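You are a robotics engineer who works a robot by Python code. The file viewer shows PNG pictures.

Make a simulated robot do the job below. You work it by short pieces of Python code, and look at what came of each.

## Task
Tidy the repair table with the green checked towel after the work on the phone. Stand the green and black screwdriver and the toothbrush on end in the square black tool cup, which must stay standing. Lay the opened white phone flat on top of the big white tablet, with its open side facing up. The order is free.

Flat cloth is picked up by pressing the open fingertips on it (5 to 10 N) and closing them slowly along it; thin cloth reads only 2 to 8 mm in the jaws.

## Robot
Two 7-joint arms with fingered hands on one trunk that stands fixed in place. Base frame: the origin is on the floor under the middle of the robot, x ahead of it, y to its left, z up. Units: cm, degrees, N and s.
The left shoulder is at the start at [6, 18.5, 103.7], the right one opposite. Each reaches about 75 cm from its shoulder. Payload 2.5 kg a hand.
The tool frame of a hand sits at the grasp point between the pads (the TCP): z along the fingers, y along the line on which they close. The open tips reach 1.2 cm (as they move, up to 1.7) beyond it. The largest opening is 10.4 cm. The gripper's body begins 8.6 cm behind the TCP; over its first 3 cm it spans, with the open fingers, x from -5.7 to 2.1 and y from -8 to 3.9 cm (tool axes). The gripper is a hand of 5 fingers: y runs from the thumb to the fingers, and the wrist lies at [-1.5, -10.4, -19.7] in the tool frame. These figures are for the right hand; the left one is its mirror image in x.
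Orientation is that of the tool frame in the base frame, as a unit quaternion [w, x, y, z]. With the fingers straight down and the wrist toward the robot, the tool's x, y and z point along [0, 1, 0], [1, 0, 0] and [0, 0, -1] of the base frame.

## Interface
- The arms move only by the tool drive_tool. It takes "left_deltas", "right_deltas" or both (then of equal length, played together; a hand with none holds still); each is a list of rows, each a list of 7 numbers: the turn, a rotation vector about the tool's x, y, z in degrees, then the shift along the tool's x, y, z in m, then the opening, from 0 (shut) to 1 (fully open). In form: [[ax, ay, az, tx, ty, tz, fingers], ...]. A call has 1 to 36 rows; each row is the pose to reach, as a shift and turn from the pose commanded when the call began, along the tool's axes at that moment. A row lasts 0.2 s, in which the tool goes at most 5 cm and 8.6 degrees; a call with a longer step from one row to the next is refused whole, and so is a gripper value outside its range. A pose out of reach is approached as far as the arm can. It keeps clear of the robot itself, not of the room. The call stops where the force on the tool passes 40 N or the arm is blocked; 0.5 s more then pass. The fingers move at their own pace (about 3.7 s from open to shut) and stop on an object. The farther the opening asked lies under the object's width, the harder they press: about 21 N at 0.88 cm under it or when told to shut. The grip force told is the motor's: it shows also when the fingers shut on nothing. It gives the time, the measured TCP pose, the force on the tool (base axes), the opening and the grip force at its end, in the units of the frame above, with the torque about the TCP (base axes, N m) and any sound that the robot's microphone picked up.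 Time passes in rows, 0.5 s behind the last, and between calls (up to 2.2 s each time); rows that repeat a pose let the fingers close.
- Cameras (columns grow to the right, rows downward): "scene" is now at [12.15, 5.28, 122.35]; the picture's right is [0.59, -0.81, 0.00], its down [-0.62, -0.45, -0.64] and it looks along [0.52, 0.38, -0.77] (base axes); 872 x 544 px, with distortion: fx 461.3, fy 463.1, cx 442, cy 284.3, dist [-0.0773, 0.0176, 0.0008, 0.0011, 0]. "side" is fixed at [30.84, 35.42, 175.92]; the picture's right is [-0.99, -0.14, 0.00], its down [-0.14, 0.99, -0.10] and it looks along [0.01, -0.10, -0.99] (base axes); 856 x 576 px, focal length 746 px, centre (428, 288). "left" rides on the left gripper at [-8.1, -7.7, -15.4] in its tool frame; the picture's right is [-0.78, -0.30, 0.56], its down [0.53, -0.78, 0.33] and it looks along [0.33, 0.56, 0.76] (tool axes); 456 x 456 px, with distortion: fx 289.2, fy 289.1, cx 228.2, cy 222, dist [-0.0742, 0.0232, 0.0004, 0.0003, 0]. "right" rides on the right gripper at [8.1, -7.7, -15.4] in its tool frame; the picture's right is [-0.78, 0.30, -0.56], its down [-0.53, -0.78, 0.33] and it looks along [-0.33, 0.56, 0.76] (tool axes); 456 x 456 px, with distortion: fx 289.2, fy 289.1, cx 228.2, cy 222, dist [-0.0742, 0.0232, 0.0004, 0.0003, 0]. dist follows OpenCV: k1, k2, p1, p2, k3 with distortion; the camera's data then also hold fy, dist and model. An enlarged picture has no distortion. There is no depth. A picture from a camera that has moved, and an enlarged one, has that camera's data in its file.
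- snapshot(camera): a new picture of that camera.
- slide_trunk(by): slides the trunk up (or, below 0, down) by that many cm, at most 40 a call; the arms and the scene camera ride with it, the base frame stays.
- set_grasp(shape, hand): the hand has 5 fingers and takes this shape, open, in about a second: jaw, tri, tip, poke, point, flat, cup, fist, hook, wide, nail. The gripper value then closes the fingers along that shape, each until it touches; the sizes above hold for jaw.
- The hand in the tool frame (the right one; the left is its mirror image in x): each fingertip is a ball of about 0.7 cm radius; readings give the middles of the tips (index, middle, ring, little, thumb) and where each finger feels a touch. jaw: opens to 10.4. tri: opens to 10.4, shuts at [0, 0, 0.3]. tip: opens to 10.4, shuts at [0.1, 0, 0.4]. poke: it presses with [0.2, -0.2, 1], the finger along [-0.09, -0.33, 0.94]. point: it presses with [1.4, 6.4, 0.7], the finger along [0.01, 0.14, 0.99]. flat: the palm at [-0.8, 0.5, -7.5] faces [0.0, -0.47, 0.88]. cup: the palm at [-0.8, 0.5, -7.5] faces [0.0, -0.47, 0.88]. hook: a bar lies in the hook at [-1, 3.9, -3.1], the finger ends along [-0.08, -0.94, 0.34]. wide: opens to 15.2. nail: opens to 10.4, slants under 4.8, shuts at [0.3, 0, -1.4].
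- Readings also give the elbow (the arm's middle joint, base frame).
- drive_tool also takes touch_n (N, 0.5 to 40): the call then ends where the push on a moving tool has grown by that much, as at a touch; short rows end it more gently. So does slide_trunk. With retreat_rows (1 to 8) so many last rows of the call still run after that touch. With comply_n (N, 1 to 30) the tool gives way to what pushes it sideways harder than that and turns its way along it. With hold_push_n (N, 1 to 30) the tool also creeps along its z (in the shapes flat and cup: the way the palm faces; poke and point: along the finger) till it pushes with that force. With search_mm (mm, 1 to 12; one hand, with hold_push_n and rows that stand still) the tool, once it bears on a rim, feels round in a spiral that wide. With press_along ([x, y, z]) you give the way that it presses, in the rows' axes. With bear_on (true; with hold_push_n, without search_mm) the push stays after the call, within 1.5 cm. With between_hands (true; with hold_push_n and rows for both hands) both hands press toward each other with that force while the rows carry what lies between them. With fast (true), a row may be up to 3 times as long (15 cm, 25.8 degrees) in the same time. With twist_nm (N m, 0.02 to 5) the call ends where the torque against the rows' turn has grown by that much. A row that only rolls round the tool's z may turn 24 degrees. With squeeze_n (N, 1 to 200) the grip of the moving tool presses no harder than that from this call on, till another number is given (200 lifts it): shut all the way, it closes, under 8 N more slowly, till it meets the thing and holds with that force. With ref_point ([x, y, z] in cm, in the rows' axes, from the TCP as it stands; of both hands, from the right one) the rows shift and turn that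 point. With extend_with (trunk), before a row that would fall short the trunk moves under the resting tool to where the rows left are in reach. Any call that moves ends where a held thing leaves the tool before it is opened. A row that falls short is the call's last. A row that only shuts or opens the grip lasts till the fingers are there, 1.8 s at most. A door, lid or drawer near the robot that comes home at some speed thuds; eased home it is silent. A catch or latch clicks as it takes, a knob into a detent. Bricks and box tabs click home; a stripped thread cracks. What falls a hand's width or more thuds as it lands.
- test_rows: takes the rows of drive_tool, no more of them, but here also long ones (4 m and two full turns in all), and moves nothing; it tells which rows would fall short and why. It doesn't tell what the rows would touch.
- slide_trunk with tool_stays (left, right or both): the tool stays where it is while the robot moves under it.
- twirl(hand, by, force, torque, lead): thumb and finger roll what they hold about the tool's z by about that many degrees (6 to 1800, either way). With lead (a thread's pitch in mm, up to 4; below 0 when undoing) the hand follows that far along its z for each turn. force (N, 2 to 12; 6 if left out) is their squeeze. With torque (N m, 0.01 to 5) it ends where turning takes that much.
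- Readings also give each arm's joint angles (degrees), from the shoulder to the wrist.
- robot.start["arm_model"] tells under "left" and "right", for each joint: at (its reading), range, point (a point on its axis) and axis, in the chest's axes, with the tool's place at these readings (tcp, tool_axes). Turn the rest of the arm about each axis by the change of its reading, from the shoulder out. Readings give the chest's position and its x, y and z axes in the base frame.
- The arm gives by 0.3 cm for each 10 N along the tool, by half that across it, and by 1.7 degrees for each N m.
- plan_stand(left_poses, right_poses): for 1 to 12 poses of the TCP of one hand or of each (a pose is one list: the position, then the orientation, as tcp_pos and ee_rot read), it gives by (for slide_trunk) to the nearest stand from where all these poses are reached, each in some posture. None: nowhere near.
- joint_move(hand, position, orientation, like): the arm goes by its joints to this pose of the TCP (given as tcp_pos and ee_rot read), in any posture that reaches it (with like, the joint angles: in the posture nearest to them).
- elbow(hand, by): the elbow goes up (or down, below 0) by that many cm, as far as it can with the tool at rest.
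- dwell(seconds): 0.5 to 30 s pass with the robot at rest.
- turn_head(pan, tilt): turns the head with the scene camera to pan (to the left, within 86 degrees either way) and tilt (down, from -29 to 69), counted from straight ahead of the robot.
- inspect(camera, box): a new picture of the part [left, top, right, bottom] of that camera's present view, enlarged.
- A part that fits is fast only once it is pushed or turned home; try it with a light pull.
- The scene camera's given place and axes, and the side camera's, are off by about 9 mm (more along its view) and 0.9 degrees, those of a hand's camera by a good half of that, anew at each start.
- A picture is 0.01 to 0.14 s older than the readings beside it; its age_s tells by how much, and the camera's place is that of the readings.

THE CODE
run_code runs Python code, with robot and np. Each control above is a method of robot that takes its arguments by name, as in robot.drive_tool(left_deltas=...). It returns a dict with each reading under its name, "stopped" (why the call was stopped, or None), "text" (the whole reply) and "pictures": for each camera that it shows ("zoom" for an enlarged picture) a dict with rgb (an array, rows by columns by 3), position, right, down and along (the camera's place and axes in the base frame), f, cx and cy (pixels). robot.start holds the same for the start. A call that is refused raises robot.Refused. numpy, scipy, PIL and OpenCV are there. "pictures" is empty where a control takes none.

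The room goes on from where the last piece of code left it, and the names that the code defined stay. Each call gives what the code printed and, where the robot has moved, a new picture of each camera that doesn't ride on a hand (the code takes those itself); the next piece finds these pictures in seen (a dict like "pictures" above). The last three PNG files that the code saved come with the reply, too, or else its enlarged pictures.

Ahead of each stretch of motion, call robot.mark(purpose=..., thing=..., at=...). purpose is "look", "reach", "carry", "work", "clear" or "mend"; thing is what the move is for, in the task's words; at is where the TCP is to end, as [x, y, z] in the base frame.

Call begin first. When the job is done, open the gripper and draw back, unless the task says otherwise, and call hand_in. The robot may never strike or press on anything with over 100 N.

Request:
begin()

```text
The code runs in /workdir/runs/start0.
time: 0.0
left_tcp_pos: [25.69, 38.09, 107.58]
left_ee_rot: [-0.001, 0.707, 0.707, -0.001]
left_wrist_force: [1.0, 0.8, 1.6]
left_ft_torque: [-0.02, 0.0, 0.01]
left_gripper_width: 10.35
left_grip_force: 0.0
left_shape: jaw
left_fingertips: [[-0.62, 5.81, 0.36], [1.11, 5.88, 0.41], [2.78, 6.01, -0.04], [4.33, 5.66, -1.97], [0.08, -5.89, 0.19]]
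left_joint angles: [65.9, 115.4, -16.5, 111.7, 115.9, -94.8, 12.8]
left_elbow: [-3.39, 43.27, 109.98]
right_tcp_pos: [40.63, 6.45, 102.76]
right_ee_rot: [0.0, 0.707, 0.707, -0.001]
right_wrist_force: [-0.8, -0.4, -0.1]
right_ft_torque: [-0.03, 0.02, 0.01]
right_gripper_width: 10.39
right_grip_force: 0.0
right_shape: jaw
right_fingertips: [[0.63, 5.87, 0.3], [-1.13, 5.92, 0.39], [-2.74, 5.9, -0.01], [-4.27, 5.71, -1.83], [-0.12, -5.91, 0.15]]
right_joint angles: [119.8, 8.1, -80.7, 95.1, -96.5, 98.7, -94.0]
right_elbow: [29.61, -20.28, 117.49]
trunk travel left (down, up): [-59.2, 25.8]
chest position: [0.31, 0.27, 103.71]
chest axes: [[1.0, 0.0002, -0.0022], [-0.0002, 1.0, -0.0022], [0.0022, 0.0022, 1.0]]
head pan, tilt: [36.1, 50.1]
at 0 s; pictures: scene, side
```

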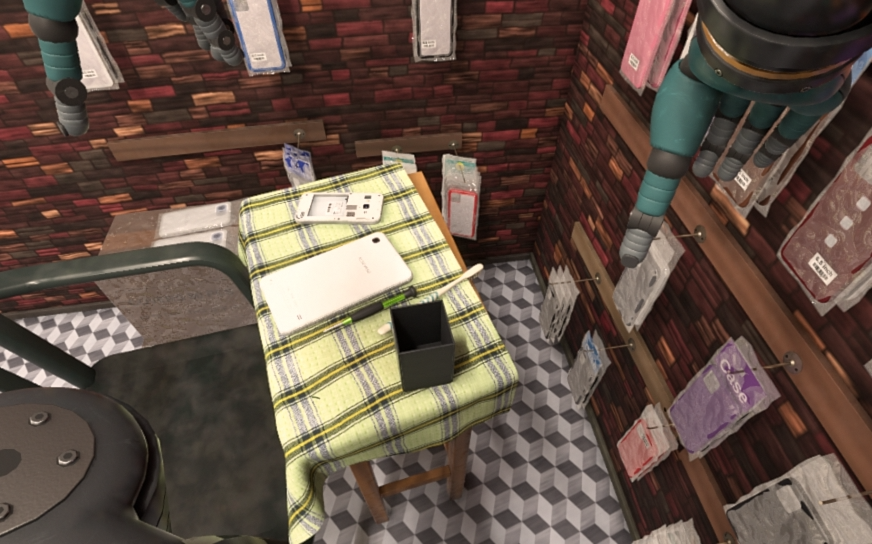

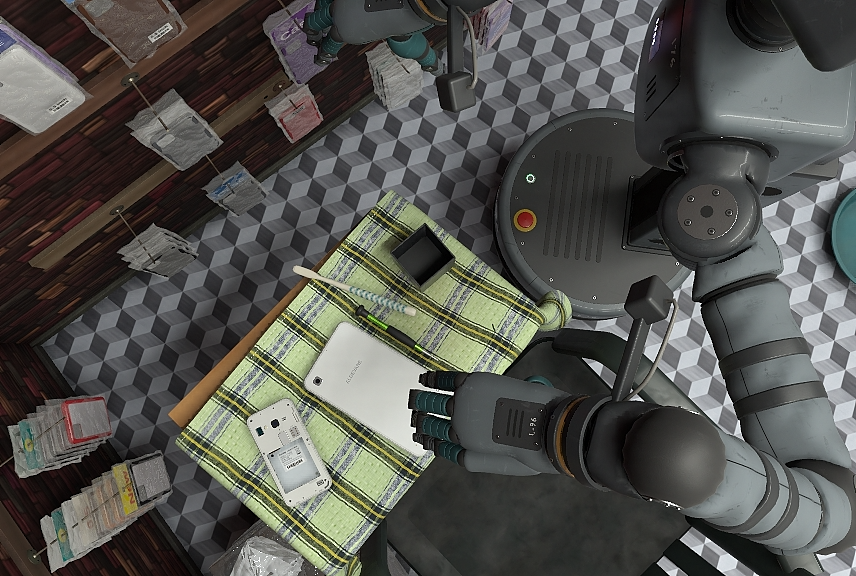

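```python
import json
from PIL import Image
s=robot.start
print(s.keys())
for k,p in s['pictures'].items():
    print(k,{kk:(vv if kk!='rgb' else vv.shape) for kk,vv in p.items()})
print(s['arm_model'])
z1=robot.inspect(camera='scene',box=[300,230,510,400])
z2=robot.inspect(camera='side',box=[280,200,480,400])
z3=robot.inspect(camera='side',box=[220,310,450,520])
for z in (z1,z2,z3): print(z['text'],{kk:(vv if kk!='rgb' else vv.shape) for kk,vv in z['pictures']['zoom'].items()})
```

```text
dict_keys(['stopped', 'text', 'time', 'left_tcp_pos', 'left_ee_rot', 'left_wrist_force', 'left_ft_torque', 'left_gripper_width', 'left_grip_force', 'left_shape', 'left_fingertips', 'left_joint angles', 'left_elbow', 'right_tcp_pos', 'right_ee_rot', 'right_wrist_force', 'right_ft_torque', 'right_gripper_width', 'right_grip_force', 'right_shape', 'right_fingertips', 'right_joint angles', 'right_elbow', 'trunk travel left (down, up)', 'chest position', 'chest axes', 'head pan, tilt', 'pictures', 'arm_model'])
scene {'position': array([ 12.15,   5.28, 122.35]), 'right': array([ 5.894e-01, -8.078e-01,  4.000e-04]), 'down': array([-0.6213, -0.4537, -0.6388]), 'along': array([ 0.5162,  0.3763, -0.7694]), 'f': 461.3, 'cx': 442.0, 'cy': 284.3, 'fy': 463.1, 'dist': array([-0.0773,  0.0176,  0.0008,  0.0011,  0.    ]), 'model': 'radial', 'age_s': 0.129, 'rgb': (544, 872, 3)}
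right {'position': array([ 32.89,  14.59, 118.16]), 'right': array([ 0.298 , -0.7753,  0.5569]), 'down': array([-0.7769, -0.536 , -0.3303]), 'along': array([ 0.5546, -0.3342, -0.7621]), 'f': 289.2, 'cx': 228.2, 'cy': 222.0, 'fy': 289.1, 'dist': array([-0.0742,  0.0232,  0.0004,  0.0003,  0.    ]), 'model': 'radial', 'age_s': 0.115, 'rgb': (456, 456, 3)}
left {'position': array([ 18.  ,  30.02, 122.88]), 'right': array([-0.295 , -0.7772, -0.5558]), 'down': array([-0.7771,  0.5336, -0.3337]), 'along': array([ 0.5559,  0.3334, -0.7614]), 'f': 289.2, 'cx': 228.2, 'cy': 222.0, 'fy': 289.1, 'dist': array([-0.0742,  0.0232,  0.0004,  0.0003,  0.    ]), 'model': 'radial', 'age_s': 0.099, 'rgb': (456, 456, 3)}
side {'position': array([ 30.84,  35.42, 175.92]), 'right': array([-0.9905, -0.1378,  0.    ]), 'down': array([-0.1371,  0.9856, -0.0994]), 'along': array([ 0.0137, -0.0985, -0.995 ]), 'f': 746.4, 'cx': 428.0, 'cy': 288.0, 'age_s': 0.121, 'rgb': (576, 856, 3)}
{'left': {'at': [65.89, 115.37, -16.46, 111.67, 115.9, -94.75, 12.75], 'range': [[-66.0, 170.0], [-23.0, 147.0], [-147.0, 147.0], [2.0, 144.0], [-164.0, 164.0], [-115.0, 115.0], [-172.0, 172.0]], 'point': [[5.77, 12.26, 0.04], [5.77, 18.28, 0.05], [2.6, 25.59, 1.48], [-3.55, 42.9, 6.35], [2.09, 42.85, 12.57], [14.64, 39.0, 23.89], [17.97, 39.02, 19.51]], 'axis': [[0.0, -1.0, -0.0022], [0.4064, -0.002, 0.9137], [0.3915, -0.9032, -0.1761], [0.6766, 0.4122, -0.6102], [-0.7242, 0.2222, -0.6528], [-0.1754, -0.9749, -0.1373], [-0.6047, -0.0034, 0.7965]], 'slides': [False, False, False, False, False, False, False], 'tcp': [25.16, 37.58, 4.2], 'tool_axes': [[-0.0004, 1.0, 0.0039], [1.0, 0.0004, 0.0036], [0.0036, 0.0039, -1.0]]}, 'right': {'at': [119.77, 8.05, -80.74, 95.14, -96.46, 98.71, -93.98], 'range': [[-66.0, 170.0], [-23.0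, 147.0], [-147.0, 147.0], [2.0, 144.0], [-164.0, 164.0], [-115.0, 115.0], [-172.0, 172.0]], 'point': [[5.77, -12.7, -0.02], [5.77, -18.72, -0.03], [12.72, -19.87, 3.96], [29.02, -20.58, 13.71], [30.44, -12.65, 16.08], [29.79, 4.44, 18.94], [33.11, 4.46, 14.56]], 'axis': [[0.0, -1.0, -0.0022], [0.4984, 0.0019, -0.8669], [0.8584, -0.1411, 0.4932], [-0.5114, -0.1611, 0.8441], [-0.0374, 0.9855, 0.1654], [-0.7955, 0.0708, -0.6018], [0.6035, 0.0032, -0.7973]], 'slides': [False, False, False, False, False, False, False], 'tcp': [40.27, 6.02, -0.75], 'tool_axes': [[-0.0008, 1.0, 0.0034], [1.0, 0.0008, 0.0021], [0.0021, 0.0034, -1.0]]}}
3.18 times; it has an f, cx and cy of its own {'position': array([ 12.15,   5.28, 122.35]), 'right': array([ 5.894e-01, -8.078e-01,  4.000e-04]), 'down': array([-0.6213, -0.4537, -0.6388]), 'along': array([ 0.5162,  0.3763, -0.7694]), 'f': 1467.9, 'cx': 556.1, 'cy': 173.7, 'age_s': 0.129, 'rgb': (545, 872, 3)}
2.88 times; it has an f, cx and cy of its own {'position': array([ 30.84,  35.42, 175.92]), 'right': array([-0.9905, -0.1378,  0.    ]), 'down': array([-0.1371,  0.9856, -0.0994]), 'along': array([ 0.0137, -0.0985, -0.995 ]), 'f': 2149.7, 'cx': 566.2, 'cy': 253.4, 'age_s': 0.121, 'rgb': (576, 856, 3)}
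2.74 times; it has an f, cx and cy of its own {'position': array([ 30.84,  35.42, 175.92]), 'right': array([-0.9905, -0.1378,  0.    ]), 'down': array([-0.1371,  0.9856, -0.0994]), 'along': array([ 0.0137, -0.0985, -0.995 ]), 'f': 2047.4, 'cx': 683.1, 'cy': -60.3, 'age_s': 0.121, 'rgb': (576, 856, 3)}
at 0 s; pictures: 002_zoom.png, 003_zoom.png, 004_zoom.png
```

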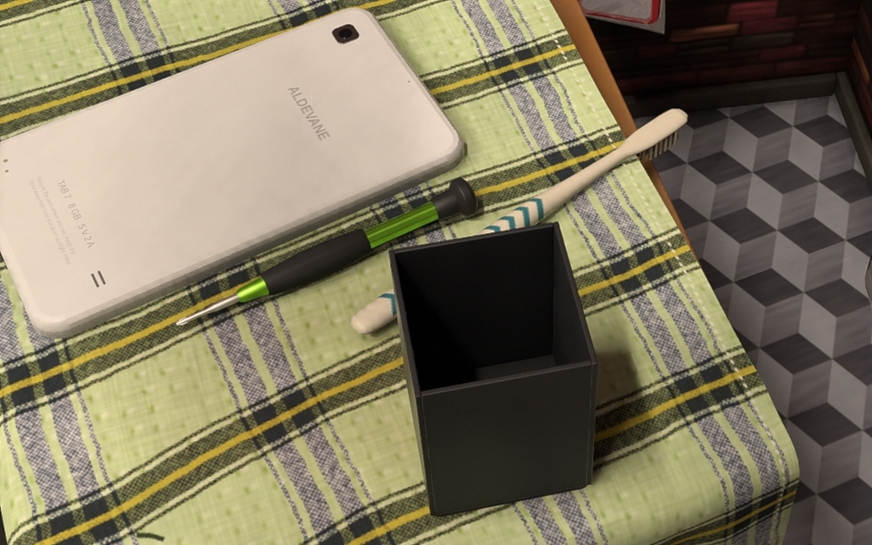

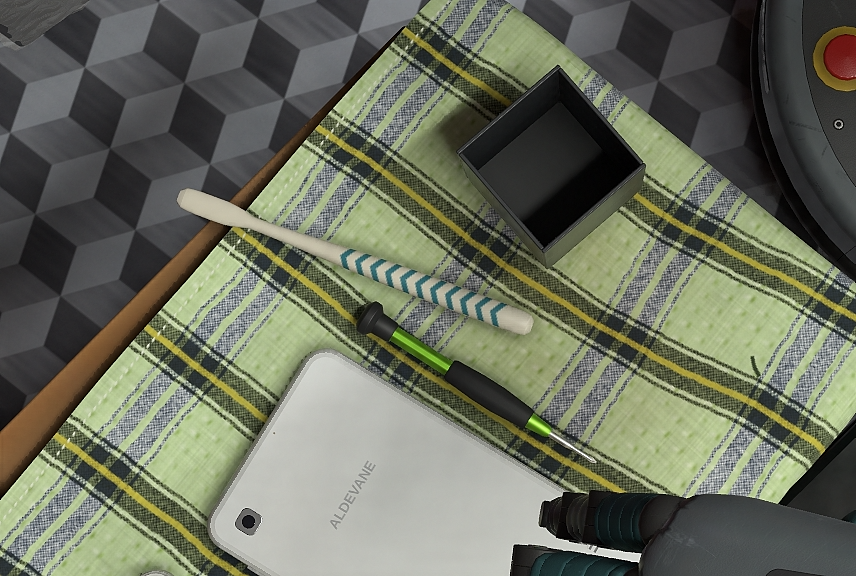

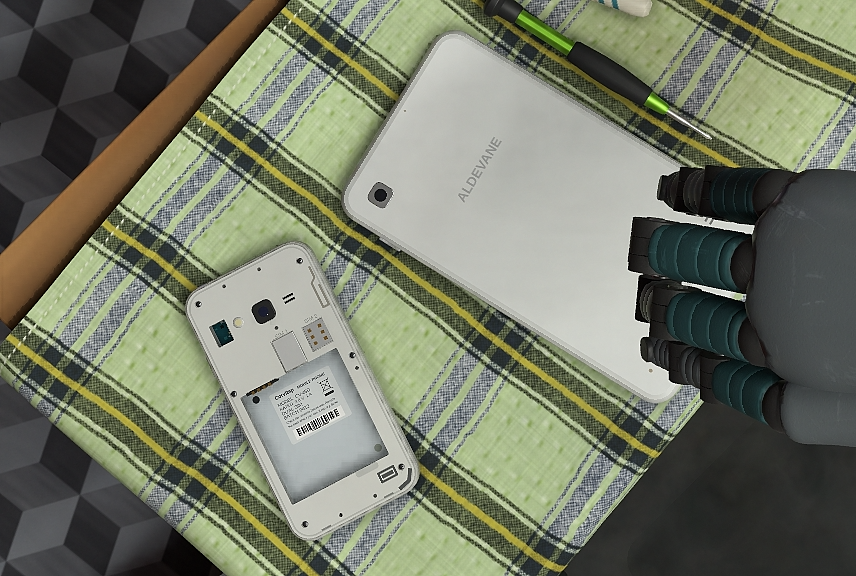

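```python
import cv2
P0=s['pictures']
Z1=z1['pictures']['zoom'];Z2=z2['pictures']['zoom'];Z3=z3['pictures']['zoom']
z4=robot.inspect(camera='scene',box=[240,165,440,345]);Z4=z4['pictures']['zoom']
Image.fromarray(np.hstack([P0['left']['rgb'],P0['right']['rgb']])).resize((1824,912),Image.LANCZOS).save('h.png')
Image.fromarray(Z4['rgb']).save('z4.png')
print(Z4['f'],Z4['cx'],Z4['cy'])
```

```text
1374.8 746.6 361.9
at 0 s; pictures: h.png, z4.png
```

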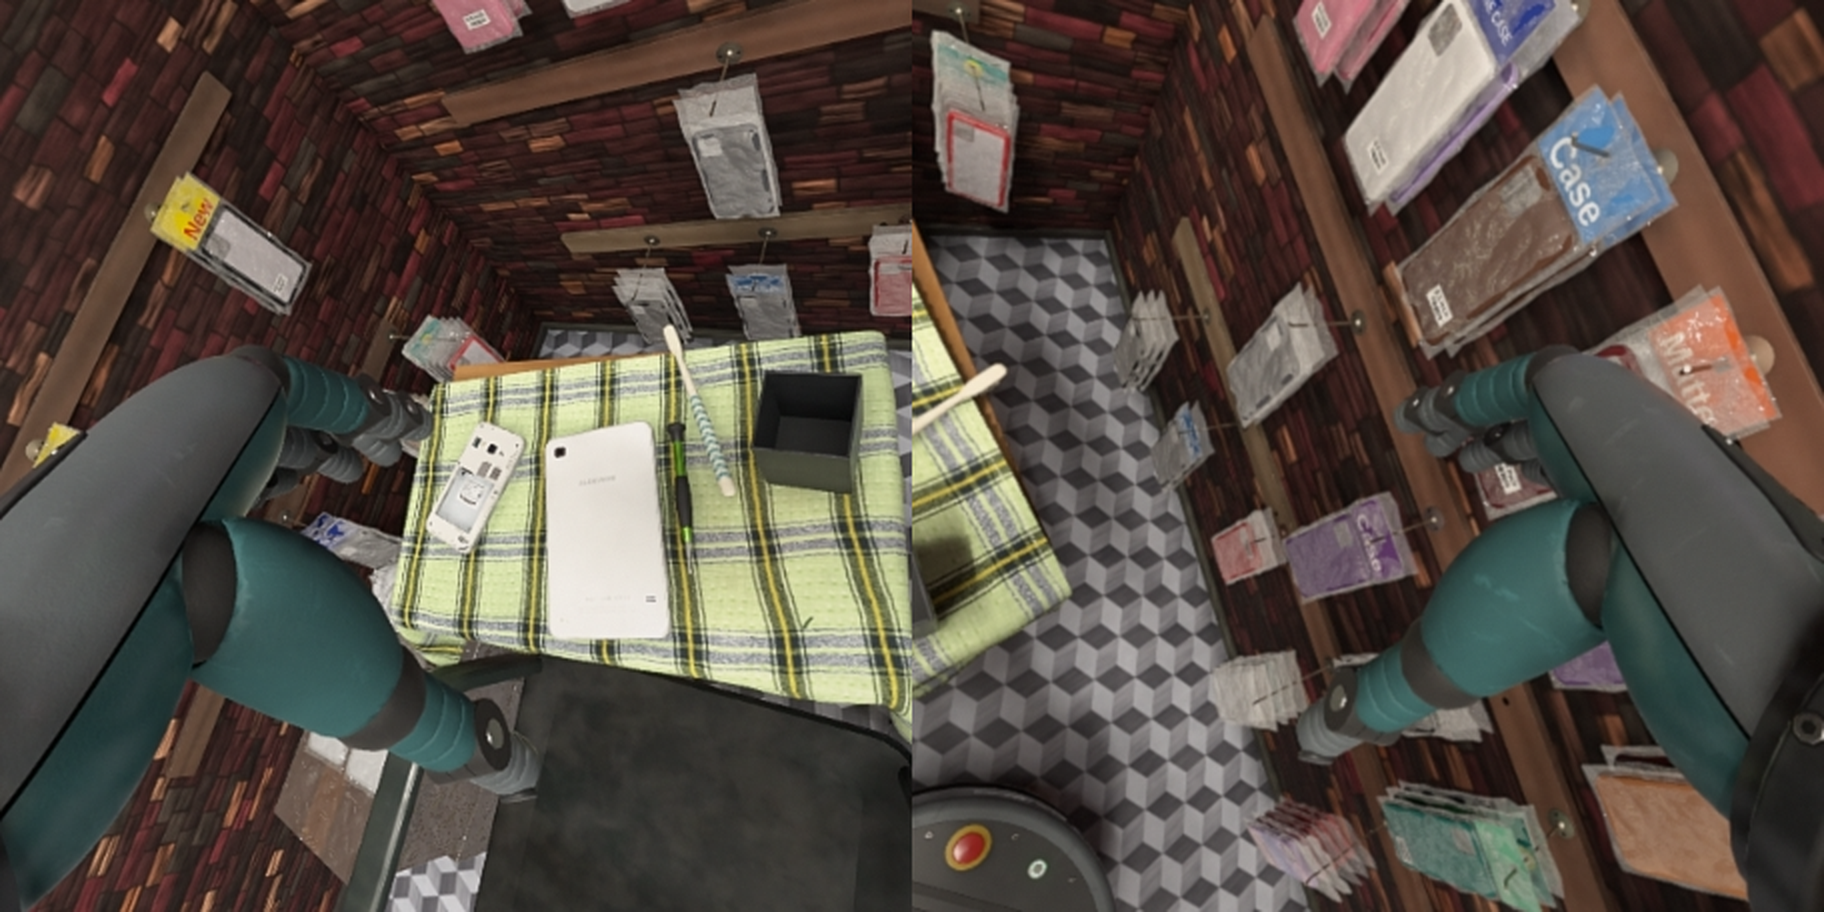

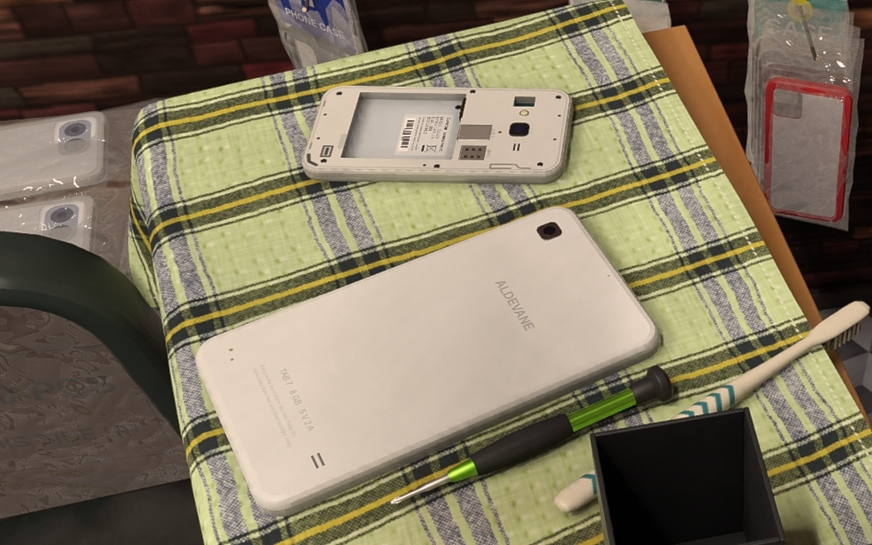

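```python
z5=robot.inspect(camera='left',box=[300,150,450,300]);Z5=z5['pictures']['zoom']
z6=robot.inspect(camera='left',box=[200,185,350,335]);Z6=z6['pictures']['zoom']
for n,Z in (('z5',Z5),('z6',Z6)):
    print({kk:(vv if kk!='rgb' else vv.shape) for kk,vv in Z.items()})
    Image.fromarray(Z['rgb']).resize((912,912),Image.LANCZOS).save(n+'.png')
```

```text
{'position': array([ 18.  ,  30.02, 122.88]), 'right': array([-0.295 , -0.7772, -0.5558]), 'down': array([-0.7771,  0.5336, -0.3337]), 'along': array([ 0.5559,  0.3334, -0.7614]), 'f': 829.5, 'cx': -206.9, 'cy': 219.2, 'age_s': 0.099, 'rgb': (456, 456, 3)}
{'position': array([ 18.  ,  30.02, 122.88]), 'right': array([-0.295 , -0.7772, -0.5558]), 'down': array([-0.7771,  0.5336, -0.3337]), 'along': array([ 0.5559,  0.3334, -0.7614]), 'f': 861.3, 'cx': 85.0, 'cy': 111.7, 'age_s': 0.099, 'rgb': (456, 456, 3)}
at 0 s; pictures: z5.png, z6.png
```

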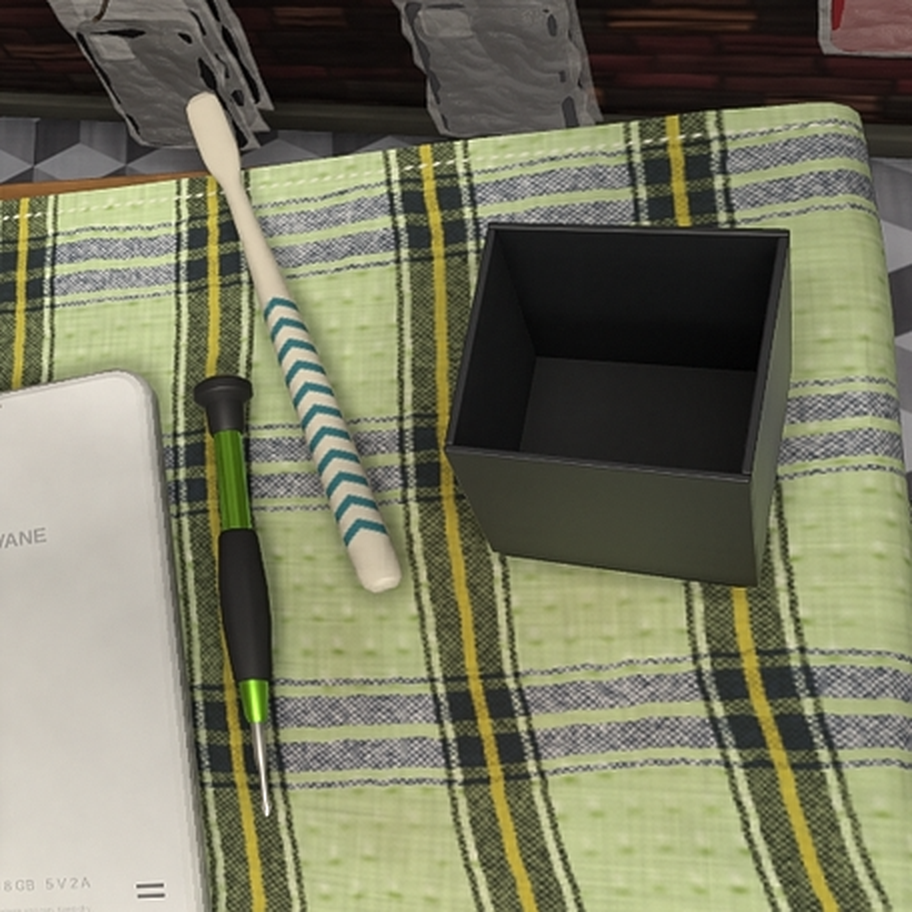

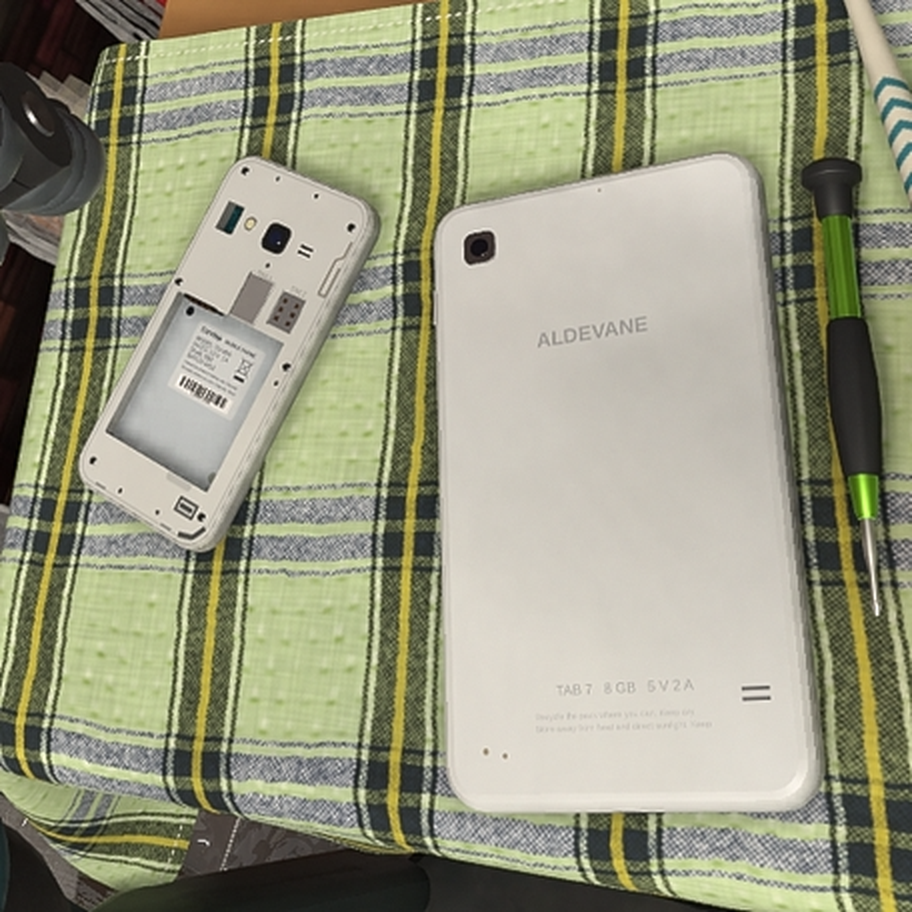

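```python
from scipy.spatial.transform import Rotation as Rot
from scipy.optimize import least_squares
np.set_printoptions(precision=2,suppress=True,linewidth=160)
def camR(P): return np.array([P['right'],P['down'],P['along']]).T
def norm_xy(P,u,v):
    if P.get('dist') is not None:
        K=np.array([[P['f'],0,P['cx']],[0,P.get('fy',P['f']),P['cy']],[0,0,1]])
        return cv2.undistortPoints(np.array([[[u,v]]],float),K,np.array(P['dist']))[0,0]
    return np.array([(u-P['cx'])/P['f'],(v-P['cy'])/P['f']])
def ray(P,u,v):
    x=norm_xy(P,u,v); d=camR(P)@np.array([x[0],x[1],1]); return np.array(P['position']),d/np.linalg.norm(d)
def tri(obs):
    A=np.zeros((3,3));b=np.zeros(3);rs=[ray(*o) for o in obs]
    for o,d in rs:
        M=np.eye(3)-np.outer(d,d);A+=M;b+=M@o
    p=np.linalg.solve(A,b)
    return p,[np.linalg.norm((np.eye(3)-np.outer(d,d))@(p-o)) for o,d in rs]
obs={
'cupA':[('scene',Z1,390,250),('side',Z2,543,253),('left',Z5,445/2,446/2)],
'cupB':[('scene',Z1,557,223),('side',Z2,457,152),('left',Z5,489/2,224/2)],
'cupC':[('scene',Z1,597,363),('side',Z2,558,66),('left',Z5,789/2,231/2)],
'cupD':[('scene',Z1,417,395),('side',Z2,645,165),('left',Z5,750/2,477/2)],
'sdtip':[('scene',Z1,177,323),('side',Z2,596,462),('left',Z5,267/2,816/2)],
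'sdgreen2':[('scene',Z1,238,298),('side',Z2,551,432),('left',Z5,256/2,722/2)],
'sdgreen1':[('scene',Z1,366,239),('side',Z2,448,369),('left',Z5,236/2,530/2)],
'sdgreen0':[('scene',Z1,436,211),('side',Z2,394,335),('left',Z5,228/2,432/2)],
'tbhead':[('scene',Z1,684,114),('side',Z2,180,197),('left',Z5,200/2,96/2)],
'tbend':[('scene',Z1,353,325),('side',Z2,532,324),('left',Z5,382/2,586/2)],
'tabcam':[('scene',Z4,549,231),('side',Z3,380,195),('left',Z6,479/2,247/2)],
'phcam':[('scene',Z4,519,129),('side',Z3,263,311),('left',Z6,276/2,238/2)],
'ph1':[('scene',Z4,558,96),('side',Z3,198,304),('left',Z6,245/2,171/2)],
'ph2':[('scene',Z4,540,163),('side',Z3,299,261),('left',Z6,351/2,228/2)],
'ph3':[('scene',Z4,339,93),('side',Z3,305,524),('left',Z6,92/2,460/2)],
'ph4':[('side',Z3,401,466),('left',Z6,201/2,517/2)],
'tabdot':[('scene',Z4,231,350),('side',Z3,651,370),('left',Z6,486/2,752/2)],
'tabmic':[('scene',Z4,610,276),('side',Z3,405,110),('left',Z6,599/2,190/2)],
'tabspk':[('scene',Z4,318,461),('left',Z6,756/2,692/2)],
}
for k,o in obs.items():
    print(k,*[np.round(x,2) for x in tri([x[1:] for x in o])])
```

```text
cupA [32.97 26.98 83.01] [0.36 0.65 0.55]
cupB [37.33 23.21 82.75] [0.36 0.77 0.6 ]
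cupC [33.53 18.83 82.72] [0.37 0.78 0.59]
cupD [29.15 22.62 83.04] [0.36 0.7  0.59]
sdtip [29.32 35.5  75.61] [0.31 0.59 0.56]
sdgreen2 [31.6  34.46 75.58] [0.35 0.63 0.61]
sdgreen1 [36.71 32.25 75.57] [0.37 0.68 0.55]
sdgreen0 [39.51 30.99 75.42] [0.31 0.63 0.53]
tbhead [50.59 26.   74.57] [0.32 0.77 0.57]
tbend [33.14 29.75 75.96] [0.39 0.76 0.65]
tabcam [44.77 40.47 75.77] [0.33 0.67 0.5 ]
phcam [49.49 46.72 75.62] [0.29 0.66 0.46]
ph1 [52.66 46.84 75.58] [0.27 0.68 0.47]
ph2 [48.17 44.12 75.62] [0.27 0.66 0.47]
ph3 [45.9  56.21 75.78] [0.26 0.55 0.39]
ph4 [41.78 52.73 76.32] [0.45 0.45]
tabdot [30.65 46.7  76.16] [0.3  0.46 0.44]
tabmic [44.25 36.29 75.67] [0.29 0.7  0.57]
tabspk [29.08 39.93 74.87] [0.18 0.18]
at 0 s; pictures: none, as the robot has not moved
```

```python
cams=['scene','side','left']
sig={'scene':(0.6,0.55),'side':(0.6,0.55),'left':(0.33,0.3)}
names=list(obs)
X0=np.array([tri([x[1:] for x in obs[k]])[0] for k in names])
def corr(P,c):
    Q=dict(P);R=camR(P);R2=R@Rot.from_rotvec(np.radians(c[3:])).as_matrix()
    Q['position']=np.array(P['position'])+R@c[:3];Q['right'],Q['down'],Q['along']=R2.T
    return Q
def projn(P,X):
    q=camR(P).T@(np.array(X)-P['position']);return q[:2]/q[2]
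def proj(P,X):
    x=projn(P,X)
    if P.get('dist') is not None:
        k1,k2,p1,p2,k3=P['dist'];r2=x@x
        x=x*(1+k1*r2+k2*r2*r2)+np.array([2*p1*x[0]*x[1]+p2*(r2+2*x[0]**2),p1*(r2+2*x[1]**2)+2*p2*x[0]*x[1]])
    return np.array([P['f']*x[0]+P['cx'],P.get('fy',P['f'])*x[1]+P['cy']])
def res(v):
    C={c:v[6*i:6*i+6] for i,c in enumerate(cams)};X=dict(zip(names,v[18:].reshape(-1,3)))
    r=[]
    for c in cams: r+=list(C[c][:3]/sig[c][0]/np.array([1,1,1.5]))+list(C[c][3:]/sig[c][1])
    for k in names:
        w=3 if k.startswith('tb') or k.startswith('sdg') else 1.2
        for c,P,u,vv in obs[k]:
            r+=list((proj(corr(P,C[c]),X[k])-[u,vv])/w*(2 if c=='left' else 1))
    for g in (['cupA','cupB','cupC','cupD'],['ph1','ph2','ph3','ph4'],['tabdot','tabmic','tabspk']):
        z=np.array([X[k][2] for k in g]);r+=list((z-z.mean())/0.03)
    return np.array(r)
sol=least_squares(res,np.r_[np.zeros(18),X0.ravel()])
C={c:sol.x[6*i:6*i+6] for i,c in enumerate(cams)};X=dict(zip(names,sol.x[18:].reshape(-1,3)))
print(sol.cost,C)
cov=np.linalg.inv(sol.jac.T@sol.jac);sd=np.sqrt(np.diag(cov))
for i,k in enumerate(names): print(k,X[k],sd[18+3*i:21+3*i])
```

```text
10.00671719474398 {'scene': array([ 0.37, -0.28,  0.17, -0.13,  0.08, -0.31]), 'side': array([-0.11,  0.13,  0.12, -0.52, -0.24, -0.11]), 'left': array([ 0.06,  0.13, -0.17,  0.33,  0.03, -0.06])}
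cupA [33.52 27.27 82.1 ] [0.44 0.34 0.82]
cupB [37.86 23.45 82.08] [0.48 0.35 0.82]
cupC [33.99 19.01 82.08] [0.44 0.35 0.82]
cupD [29.63 22.83 82.11] [0.41 0.34 0.82]
sdtip [29.87 36.05 74.15] [0.43 0.4  0.96]
sdgreen2 [32.22 34.99 74.17] [0.45 0.4  0.99]
sdgreen1 [37.38 32.68 74.37] [0.51 0.39 0.99]
sdgreen0 [40.21 31.36 74.31] [0.54 0.38 0.99]
tbhead [51.33 26.27 73.78] [0.68 0.38 1.  ]
tbend [33.76 30.16 74.69] [0.47 0.37 0.98]
tabcam [45.59 41.06 74.58] [0.6  0.45 0.97]
phcam [50.41 47.45 74.42] [0.67 0.53 0.99]
ph1 [53.62 47.55 74.43] [0.71 0.53 0.99]
ph2 [49.05 44.79 74.43] [0.65 0.5  0.98]
ph3 [46.8  57.23 74.43] [0.63 0.65 0.99]
ph4 [42.6  53.85 74.43] [0.57 0.6  0.99]
tabdot [31.25 47.59 74.56] [0.44 0.51 0.96]
tabmic [45.03 36.8  74.56] [0.59 0.42 0.96]
tabspk [29.38 39.79 74.56] [0.42 0.43 0.96]
at 0 s; pictures: none, as the robot has not moved
```

```python
def ortho(P,z,x0,x1,y0,y1,ppc=40,grid=True):
    # picture right = +x, up = +y
    xs=np.arange(x0,x1,1/ppc);ys=np.arange(y1,y0,-1/ppc)
    G=np.stack(np.meshgrid(xs,ys),-1);G=np.concatenate([G,np.full(G.shape[:2]+(1,),z)],-1)
    q=(G-P['position'])@camR(P);x=q[...,:2]/q[...,2:]
    if P.get('dist') is not None:
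        k1,k2,p1,p2,k3=P['dist'];r2=(x**2).sum(-1,keepdims=True);x=x*(1+k1*r2+k2*r2*r2)
    u=P['f']*x[...,0]+P['cx'];v=P.get('fy',P['f'])*x[...,1]+P['cy']
    im=cv2.remap(np.ascontiguousarray(P['rgb']),(u-.5).astype('f4'),(v-.5).astype('f4'),cv2.INTER_CUBIC)
    if grid:
        for gx in range(int(np.ceil(x0)),int(x1)+1):
            for gy in range(int(np.ceil(y0)),int(y1)+1):
                c=(int((gx-x0)*ppc),int((y1-gy)*ppc));cv2.circle(im,c,2 if (gx%5 or gy%5) else 4,(255,0,0),-1)
                if gx%5==0 and gy%5==0: cv2.putText(im,f'{gx},{gy}',(c[0]+4,c[1]-4),0,0.45,(255,0,0),1)
    return im
z7=robot.inspect(camera='side',box=[285,250,435,360]);Z7=z7['pictures']['zoom']
Image.fromarray(ortho(corr(Z7,C['side']),74.35,27,53,22,40)).save('o1.png')
za=robot.inspect(camera='scene',box=[590,0,872,290])['pictures']['zoom']
zb=robot.inspect(camera='scene',box=[0,0,270,160])['pictures']['zoom']
Image.fromarray(za['rgb']).save('o2.png');Image.fromarray(zb['rgb']).save('o3.png')
```

```text
at 0 s; pictures: o1.png, o2.png, o3.png
```

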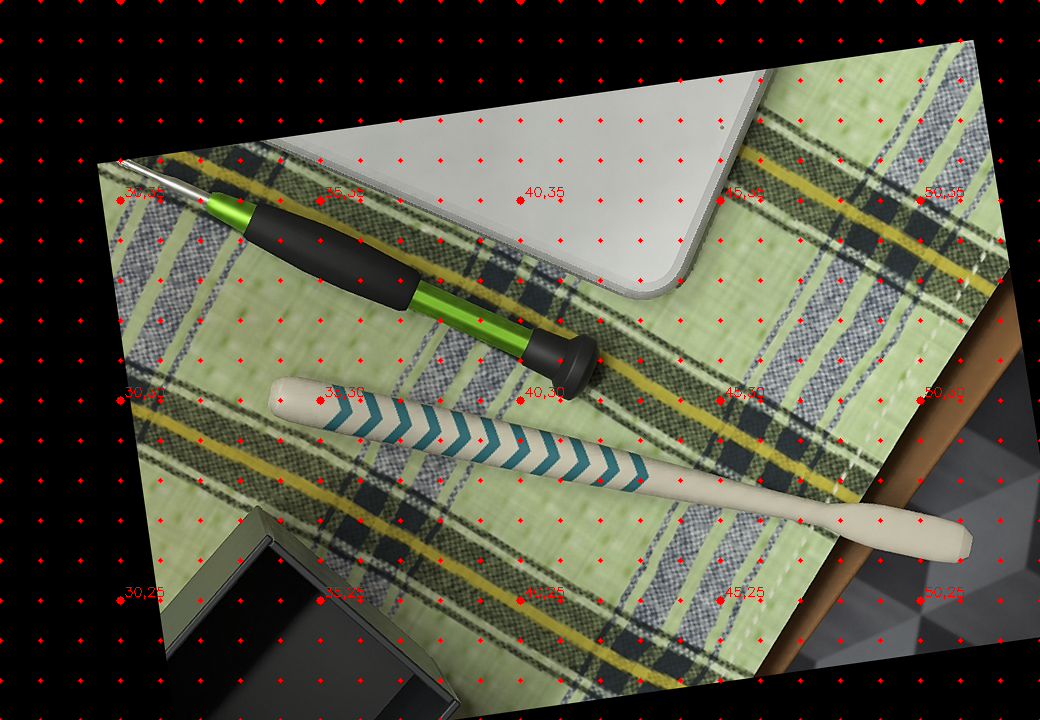

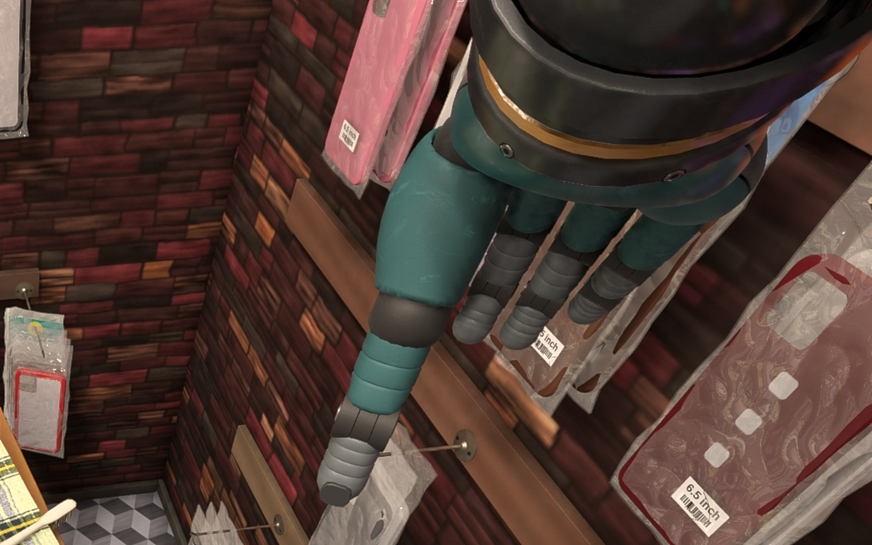

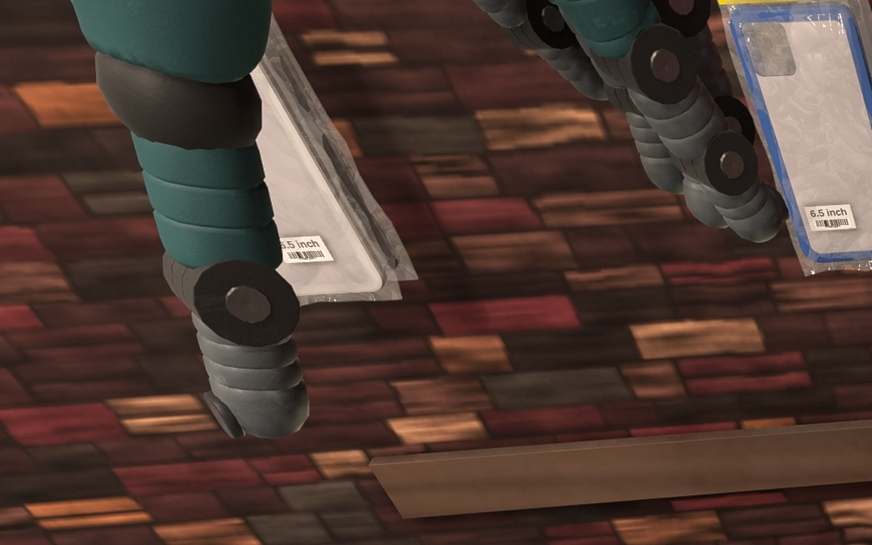

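```python
Image.fromarray(ortho(corr(Z3,C['side']),74.4,26,60,30,62,30)).save('o1.png')
Image.fromarray(ortho(corr(Z6,C['left']),74.4,26,60,30,62,30)).save('o2.png')
Image.fromarray(ortho(corr(P0['side'],C['side']),73.6,0,80,0,70,13)).save('o3.png')
AM=s['arm_model']
def fk(q,hand='left',chest=np.array([0.31,0.27,103.71])):
    m=AM[hand];R=np.eye(3);t=np.zeros(3);pts=[]
    for i in range(7):
        p=np.array(m['point'][i]);a=np.array(m['axis'][i]);a=a/np.linalg.norm(a)
        pts.append(R@p+t+chest)
        Ri=Rot.from_rotvec(a*np.radians(q[i]-m['at'][i])).as_matrix()
        t=R@(p-Ri@p)+t;R=R@Ri
    return R@np.array(m['tcp'])+t+chest,R@np.array(m['tool_axes']).T,np.array(pts)
print(fk(s['left_joint angles']))
```

```text
(array([ 25.44,  37.85, 107.88]), array([[-0.,  1.,  0.],
       [ 1.,  0.,  0.],
       [ 0.,  0., -1.]]), array([[  6.08,  12.53, 103.75],
       [  6.08,  18.55, 103.76],
       [  2.91,  25.86, 105.19],
       [ -3.25,  43.16, 110.06],
       [  2.39,  43.11, 116.28],
       [ 14.95,  39.26, 127.59],
       [ 18.27,  39.29, 123.2 ]]))
at 0 s; pictures: o1.png, o2.png, o3.png
```

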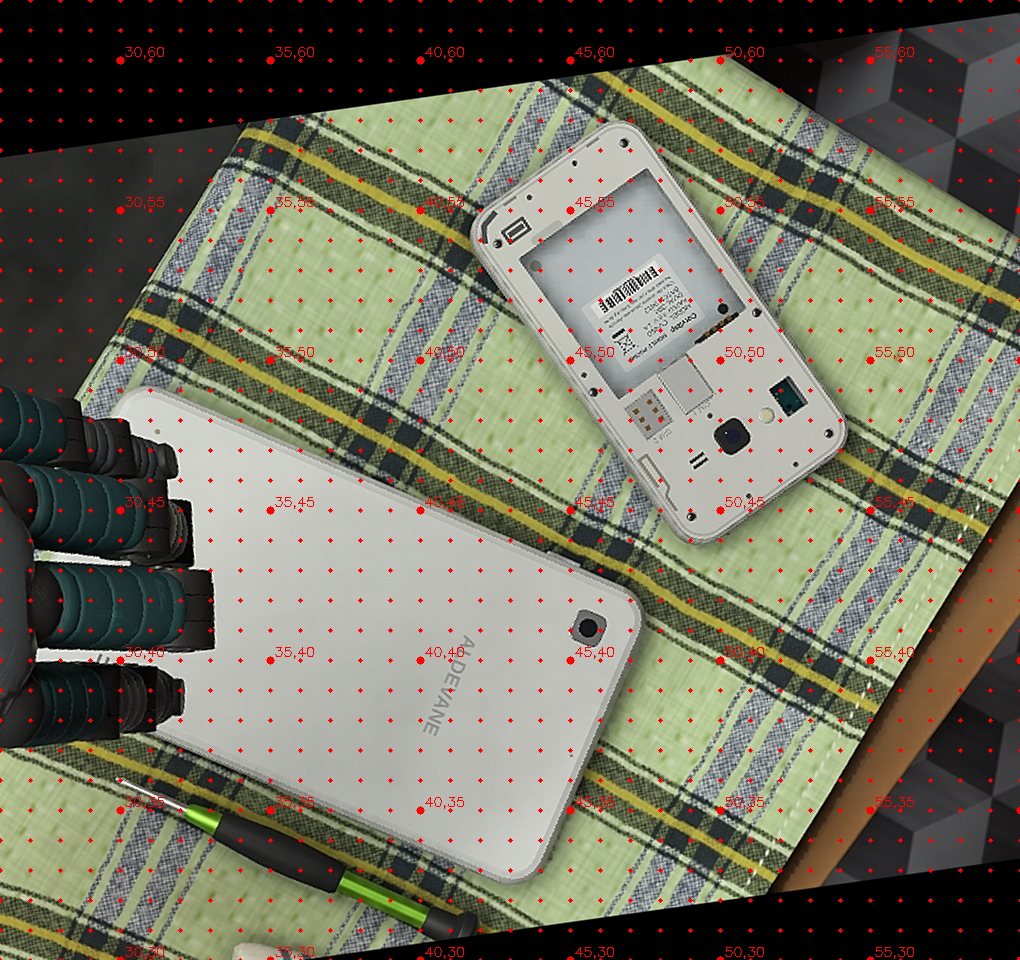

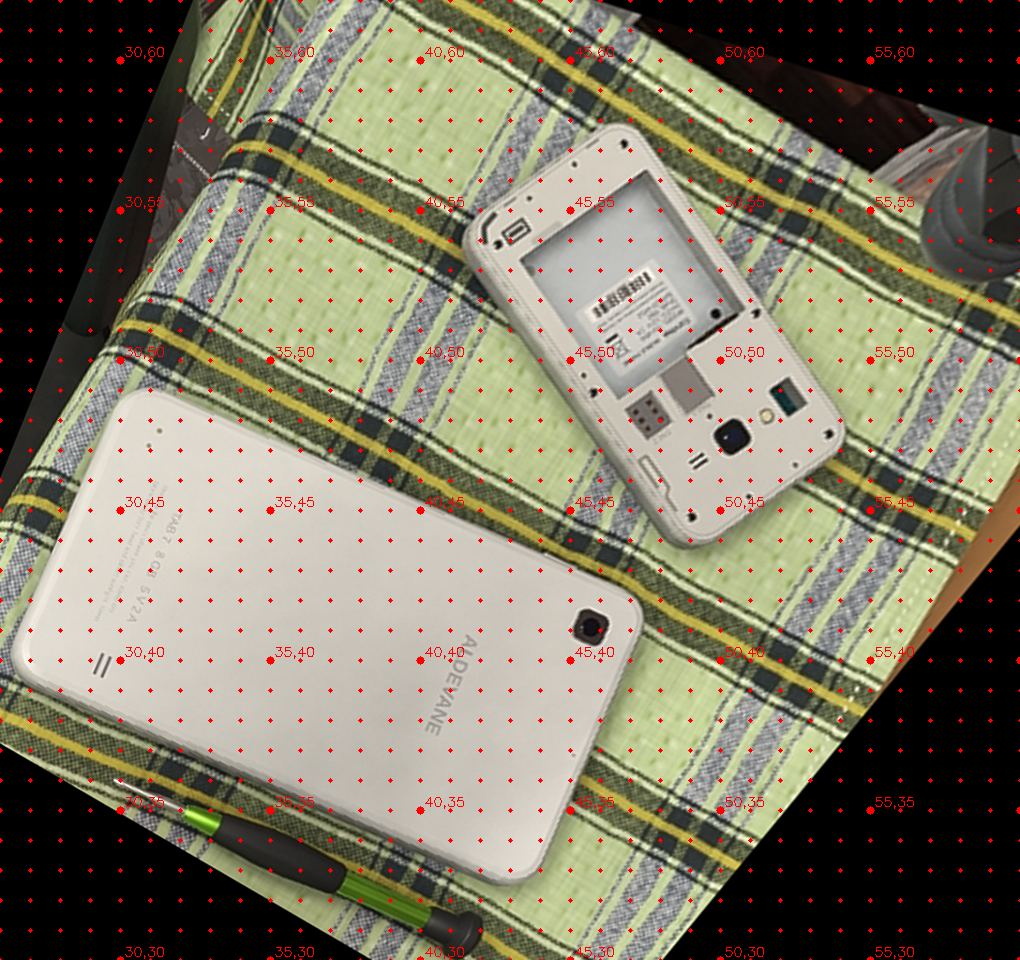

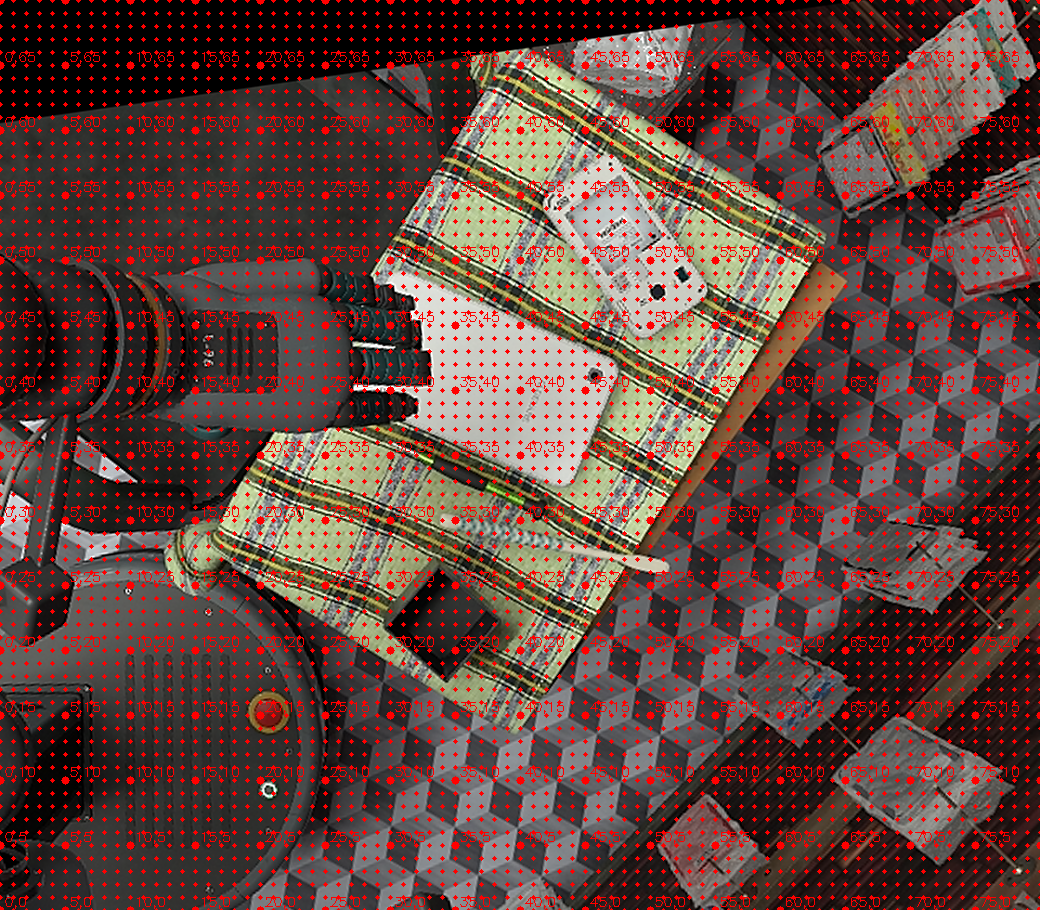

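```python
lo,hi=np.array(AM['left']['range']).T
def Rz(a): return Rot.from_euler('z',a,degrees=True).as_matrix()
def Ry(a): return Rot.from_euler('y',a,degrees=True).as_matrix()
def Rx(a): return Rot.from_euler('x',a,degrees=True).as_matrix()
RD=np.array([[0,1,0],[1,0,0],[0,0,-1.]]).T
def down(yaw): return Rz(yaw)@RD   # yaw = heading of tool y
def ik(p,R,q0,chest=np.array([0.31,0.27,103.71]),wm=0.3):
    def f(q):
        pp,RR,_=fk(q,'left',chest)
        m=np.minimum(q-lo,hi-q)
        return np.r_[(pp-p)*10,np.degrees(Rot.from_matrix(RR@R.T).as_rotvec())*3,wm*np.exp(-m/15)*5,(q-q0)*0.002]
    r=least_squares(f,np.clip(q0,lo+1,hi-1),bounds=(lo,hi));return r.x,np.linalg.norm(r.fun[:6])/10,np.minimum(r.x-lo,hi-r.x).min()
q0=np.array(s['left_joint angles'])
def show(n,p,R,q=q0,**k):
    q,e,m=ik(np.array(p,float),R,q,**k);pts=fk(q,'left',k.get('chest',np.array([0.31,0.27,103.71])))[2]
    print(n,q.round(0),'err %.2f marg %.0f'%(e,m),'elb',pts[3].round(0),'wr',pts[5].round(0),'cam',(np.array(p)+R@[-8.1,-7.7,-15.4]).round(0));return q
qa=show('phone',[47.9,50.9,74.6],down(34))
qb=show('place',[36.9,40.8,75.6],down(67),qa)
qc=show('tb',[44.2,27.9,74.6],down(-102),qb)
qd=show('sd',[39,32,74.6],down(-114),qc)
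for yaw in (-60,-30,0,30,-90,-120,-150,-180):
    show('cup idx down yaw %d'%yaw,[33.75,23.15,84.5],down(yaw)@Ry(70),qc)
qe=show('tb2',[44.2,27.9,74.6],down(78),qb)
show('tb2 tilt',[44.2,27.9,74.6],down(78)@Ry(35),qb)
show('sd2 tilt',[39,32,74.6],down(66)@Ry(35),qb)
for yaw in (90,60,30,0,-30):
    show('cup little down yaw %d'%yaw,[33.75,23.15,84.5],down(yaw)@Ry(-45),qe)
```

```text
phone [ 39.  73. -44.  77.  54. -54.  42.] err 0.00 marg 61 elb [13. 44. 97.] wr [38. 46. 94.] cam [46. 40. 90.]
place [ 63.  84. -81. 120.  43. -87. 110.] err 0.00 marg 24 elb [ 11.  45. 102.] wr [31. 32. 95.] cam [41. 31. 91.]
tb [ 73.  54. -83.  63. 122. -84. -99.] err 0.00 marg 31 elb [23. 39. 99.] wr [48. 38. 94.] cam [38. 37. 90.]
sd [  82.   63.  -99.   69.  128.  -87. -114.] err 0.00 marg 28 elb [ 20.  42. 102.] wr [45. 41. 94.] cam [35. 42. 90.]
cup idx down yaw -60 [  42.   91. -110.  144.  -75.  -62.   48.] err 4.36 marg 0 elb [  6.  46. 102.] wr [13. 26. 87.] cam [15. 21. 82.]
cup idx down yaw -30 [-13.  20. -40. 144. -65. -83. -23.] err 2.83 marg 0 elb [ 2. 27. 78.] wr [17. 10. 90.] cam [18. 12. 82.]
cup idx down yaw 0 [ 116.   -2. -144.  133.   75. -107.  104.] err 0.00 marg 3 elb [ 31.  16. 114.] wr [23.  5. 93.] cam [26.  6. 82.]
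cup idx down yaw 30 [ 114.    0. -142.  109.   95. -109.   96.] err 0.00 marg 5 elb [ 31.  17. 113.] wr [34.  2. 93.] cam [36.  4. 82.]
cup idx down yaw -90 [ 107.  128. -134.  142.  129.  -19. -151.] err 0.00 marg 2 elb [-8. 41. 98.] wr [16. 34. 93.] cam [17. 31. 82.]
cup idx down yaw -120 [ 133.  121. -142.  118.  139.  -63. -160.] err 0.00 marg 5 elb [-2. 42. 94.] wr [23. 41. 93.] cam [23. 38. 82.]
cup idx down yaw -150 [   2.   56.    8.   92.  132. -104. -160.] err 0.00 marg 11 elb [ 9. 41. 89.] wr [34. 44. 93.] cam [32. 42. 82.]
cup idx down yaw -180 [  41.   62.  -39.   80.  139. -115. -172.] err 2.64 marg 0 elb [16. 42. 94.] wr [42. 40. 94.] cam [41. 40. 82.]
tb2 [  96.   45. -119.  103.   64.  -93.  140.] err 0.00 marg 22 elb [ 26.  36. 105.] wr [41. 18. 94.] cam [51. 19. 90.]
tb2 tilt [  93.   19. -129.   60.   90. -103.  103.] err 0.00 marg 12 elb [ 32.  26. 104.] wr [52. 16. 92.] cam [58. 17. 83.]
sd2 tilt [  98.   36. -129.   91.   77. -101.  108.] err 0.00 marg 14 elb [ 29.  33. 106.] wr [44. 18. 92.] cam [50. 19. 83.]
cup little down yaw 90 [  78.   63.  -87.  144.   44. -115.  172.] err 6.45 marg 0 elb [ 20.  42. 101.] wr [ 26.  17. 100.] cam [ 29.  15. 101.]
cup little down yaw 60 [ 50. 106. -82. 144.   8. -35. 155.] err 6.94 marg 0 elb [  2.  45. 108.] wr [20. 31. 96.] cam [ 25.  19. 101.]
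cup little down yaw 30 [ 46. 114. -79. 144.   1. -16. 145.] err 1.43 marg 0 elb [ -0.  44. 110.] wr [18. 33. 97.] cam [ 25.  24. 101.]
cup little down yaw 0 [  90.  109. -106.  127.  120.  -31.    9.] err 0.00 marg 17 elb [ -1.  45. 103.] wr [23. 38. 97.] cam [ 26.  28. 101.]
cup little down yaw -30 [  86.   91. -100.  105.  144.  -57.  -25.] err 0.00 marg 20 elb [  8.  46. 103.] wr [32. 41. 97.] cam [ 30.  31. 101.]
at 0 s; pictures: none, as the robot has not moved
```

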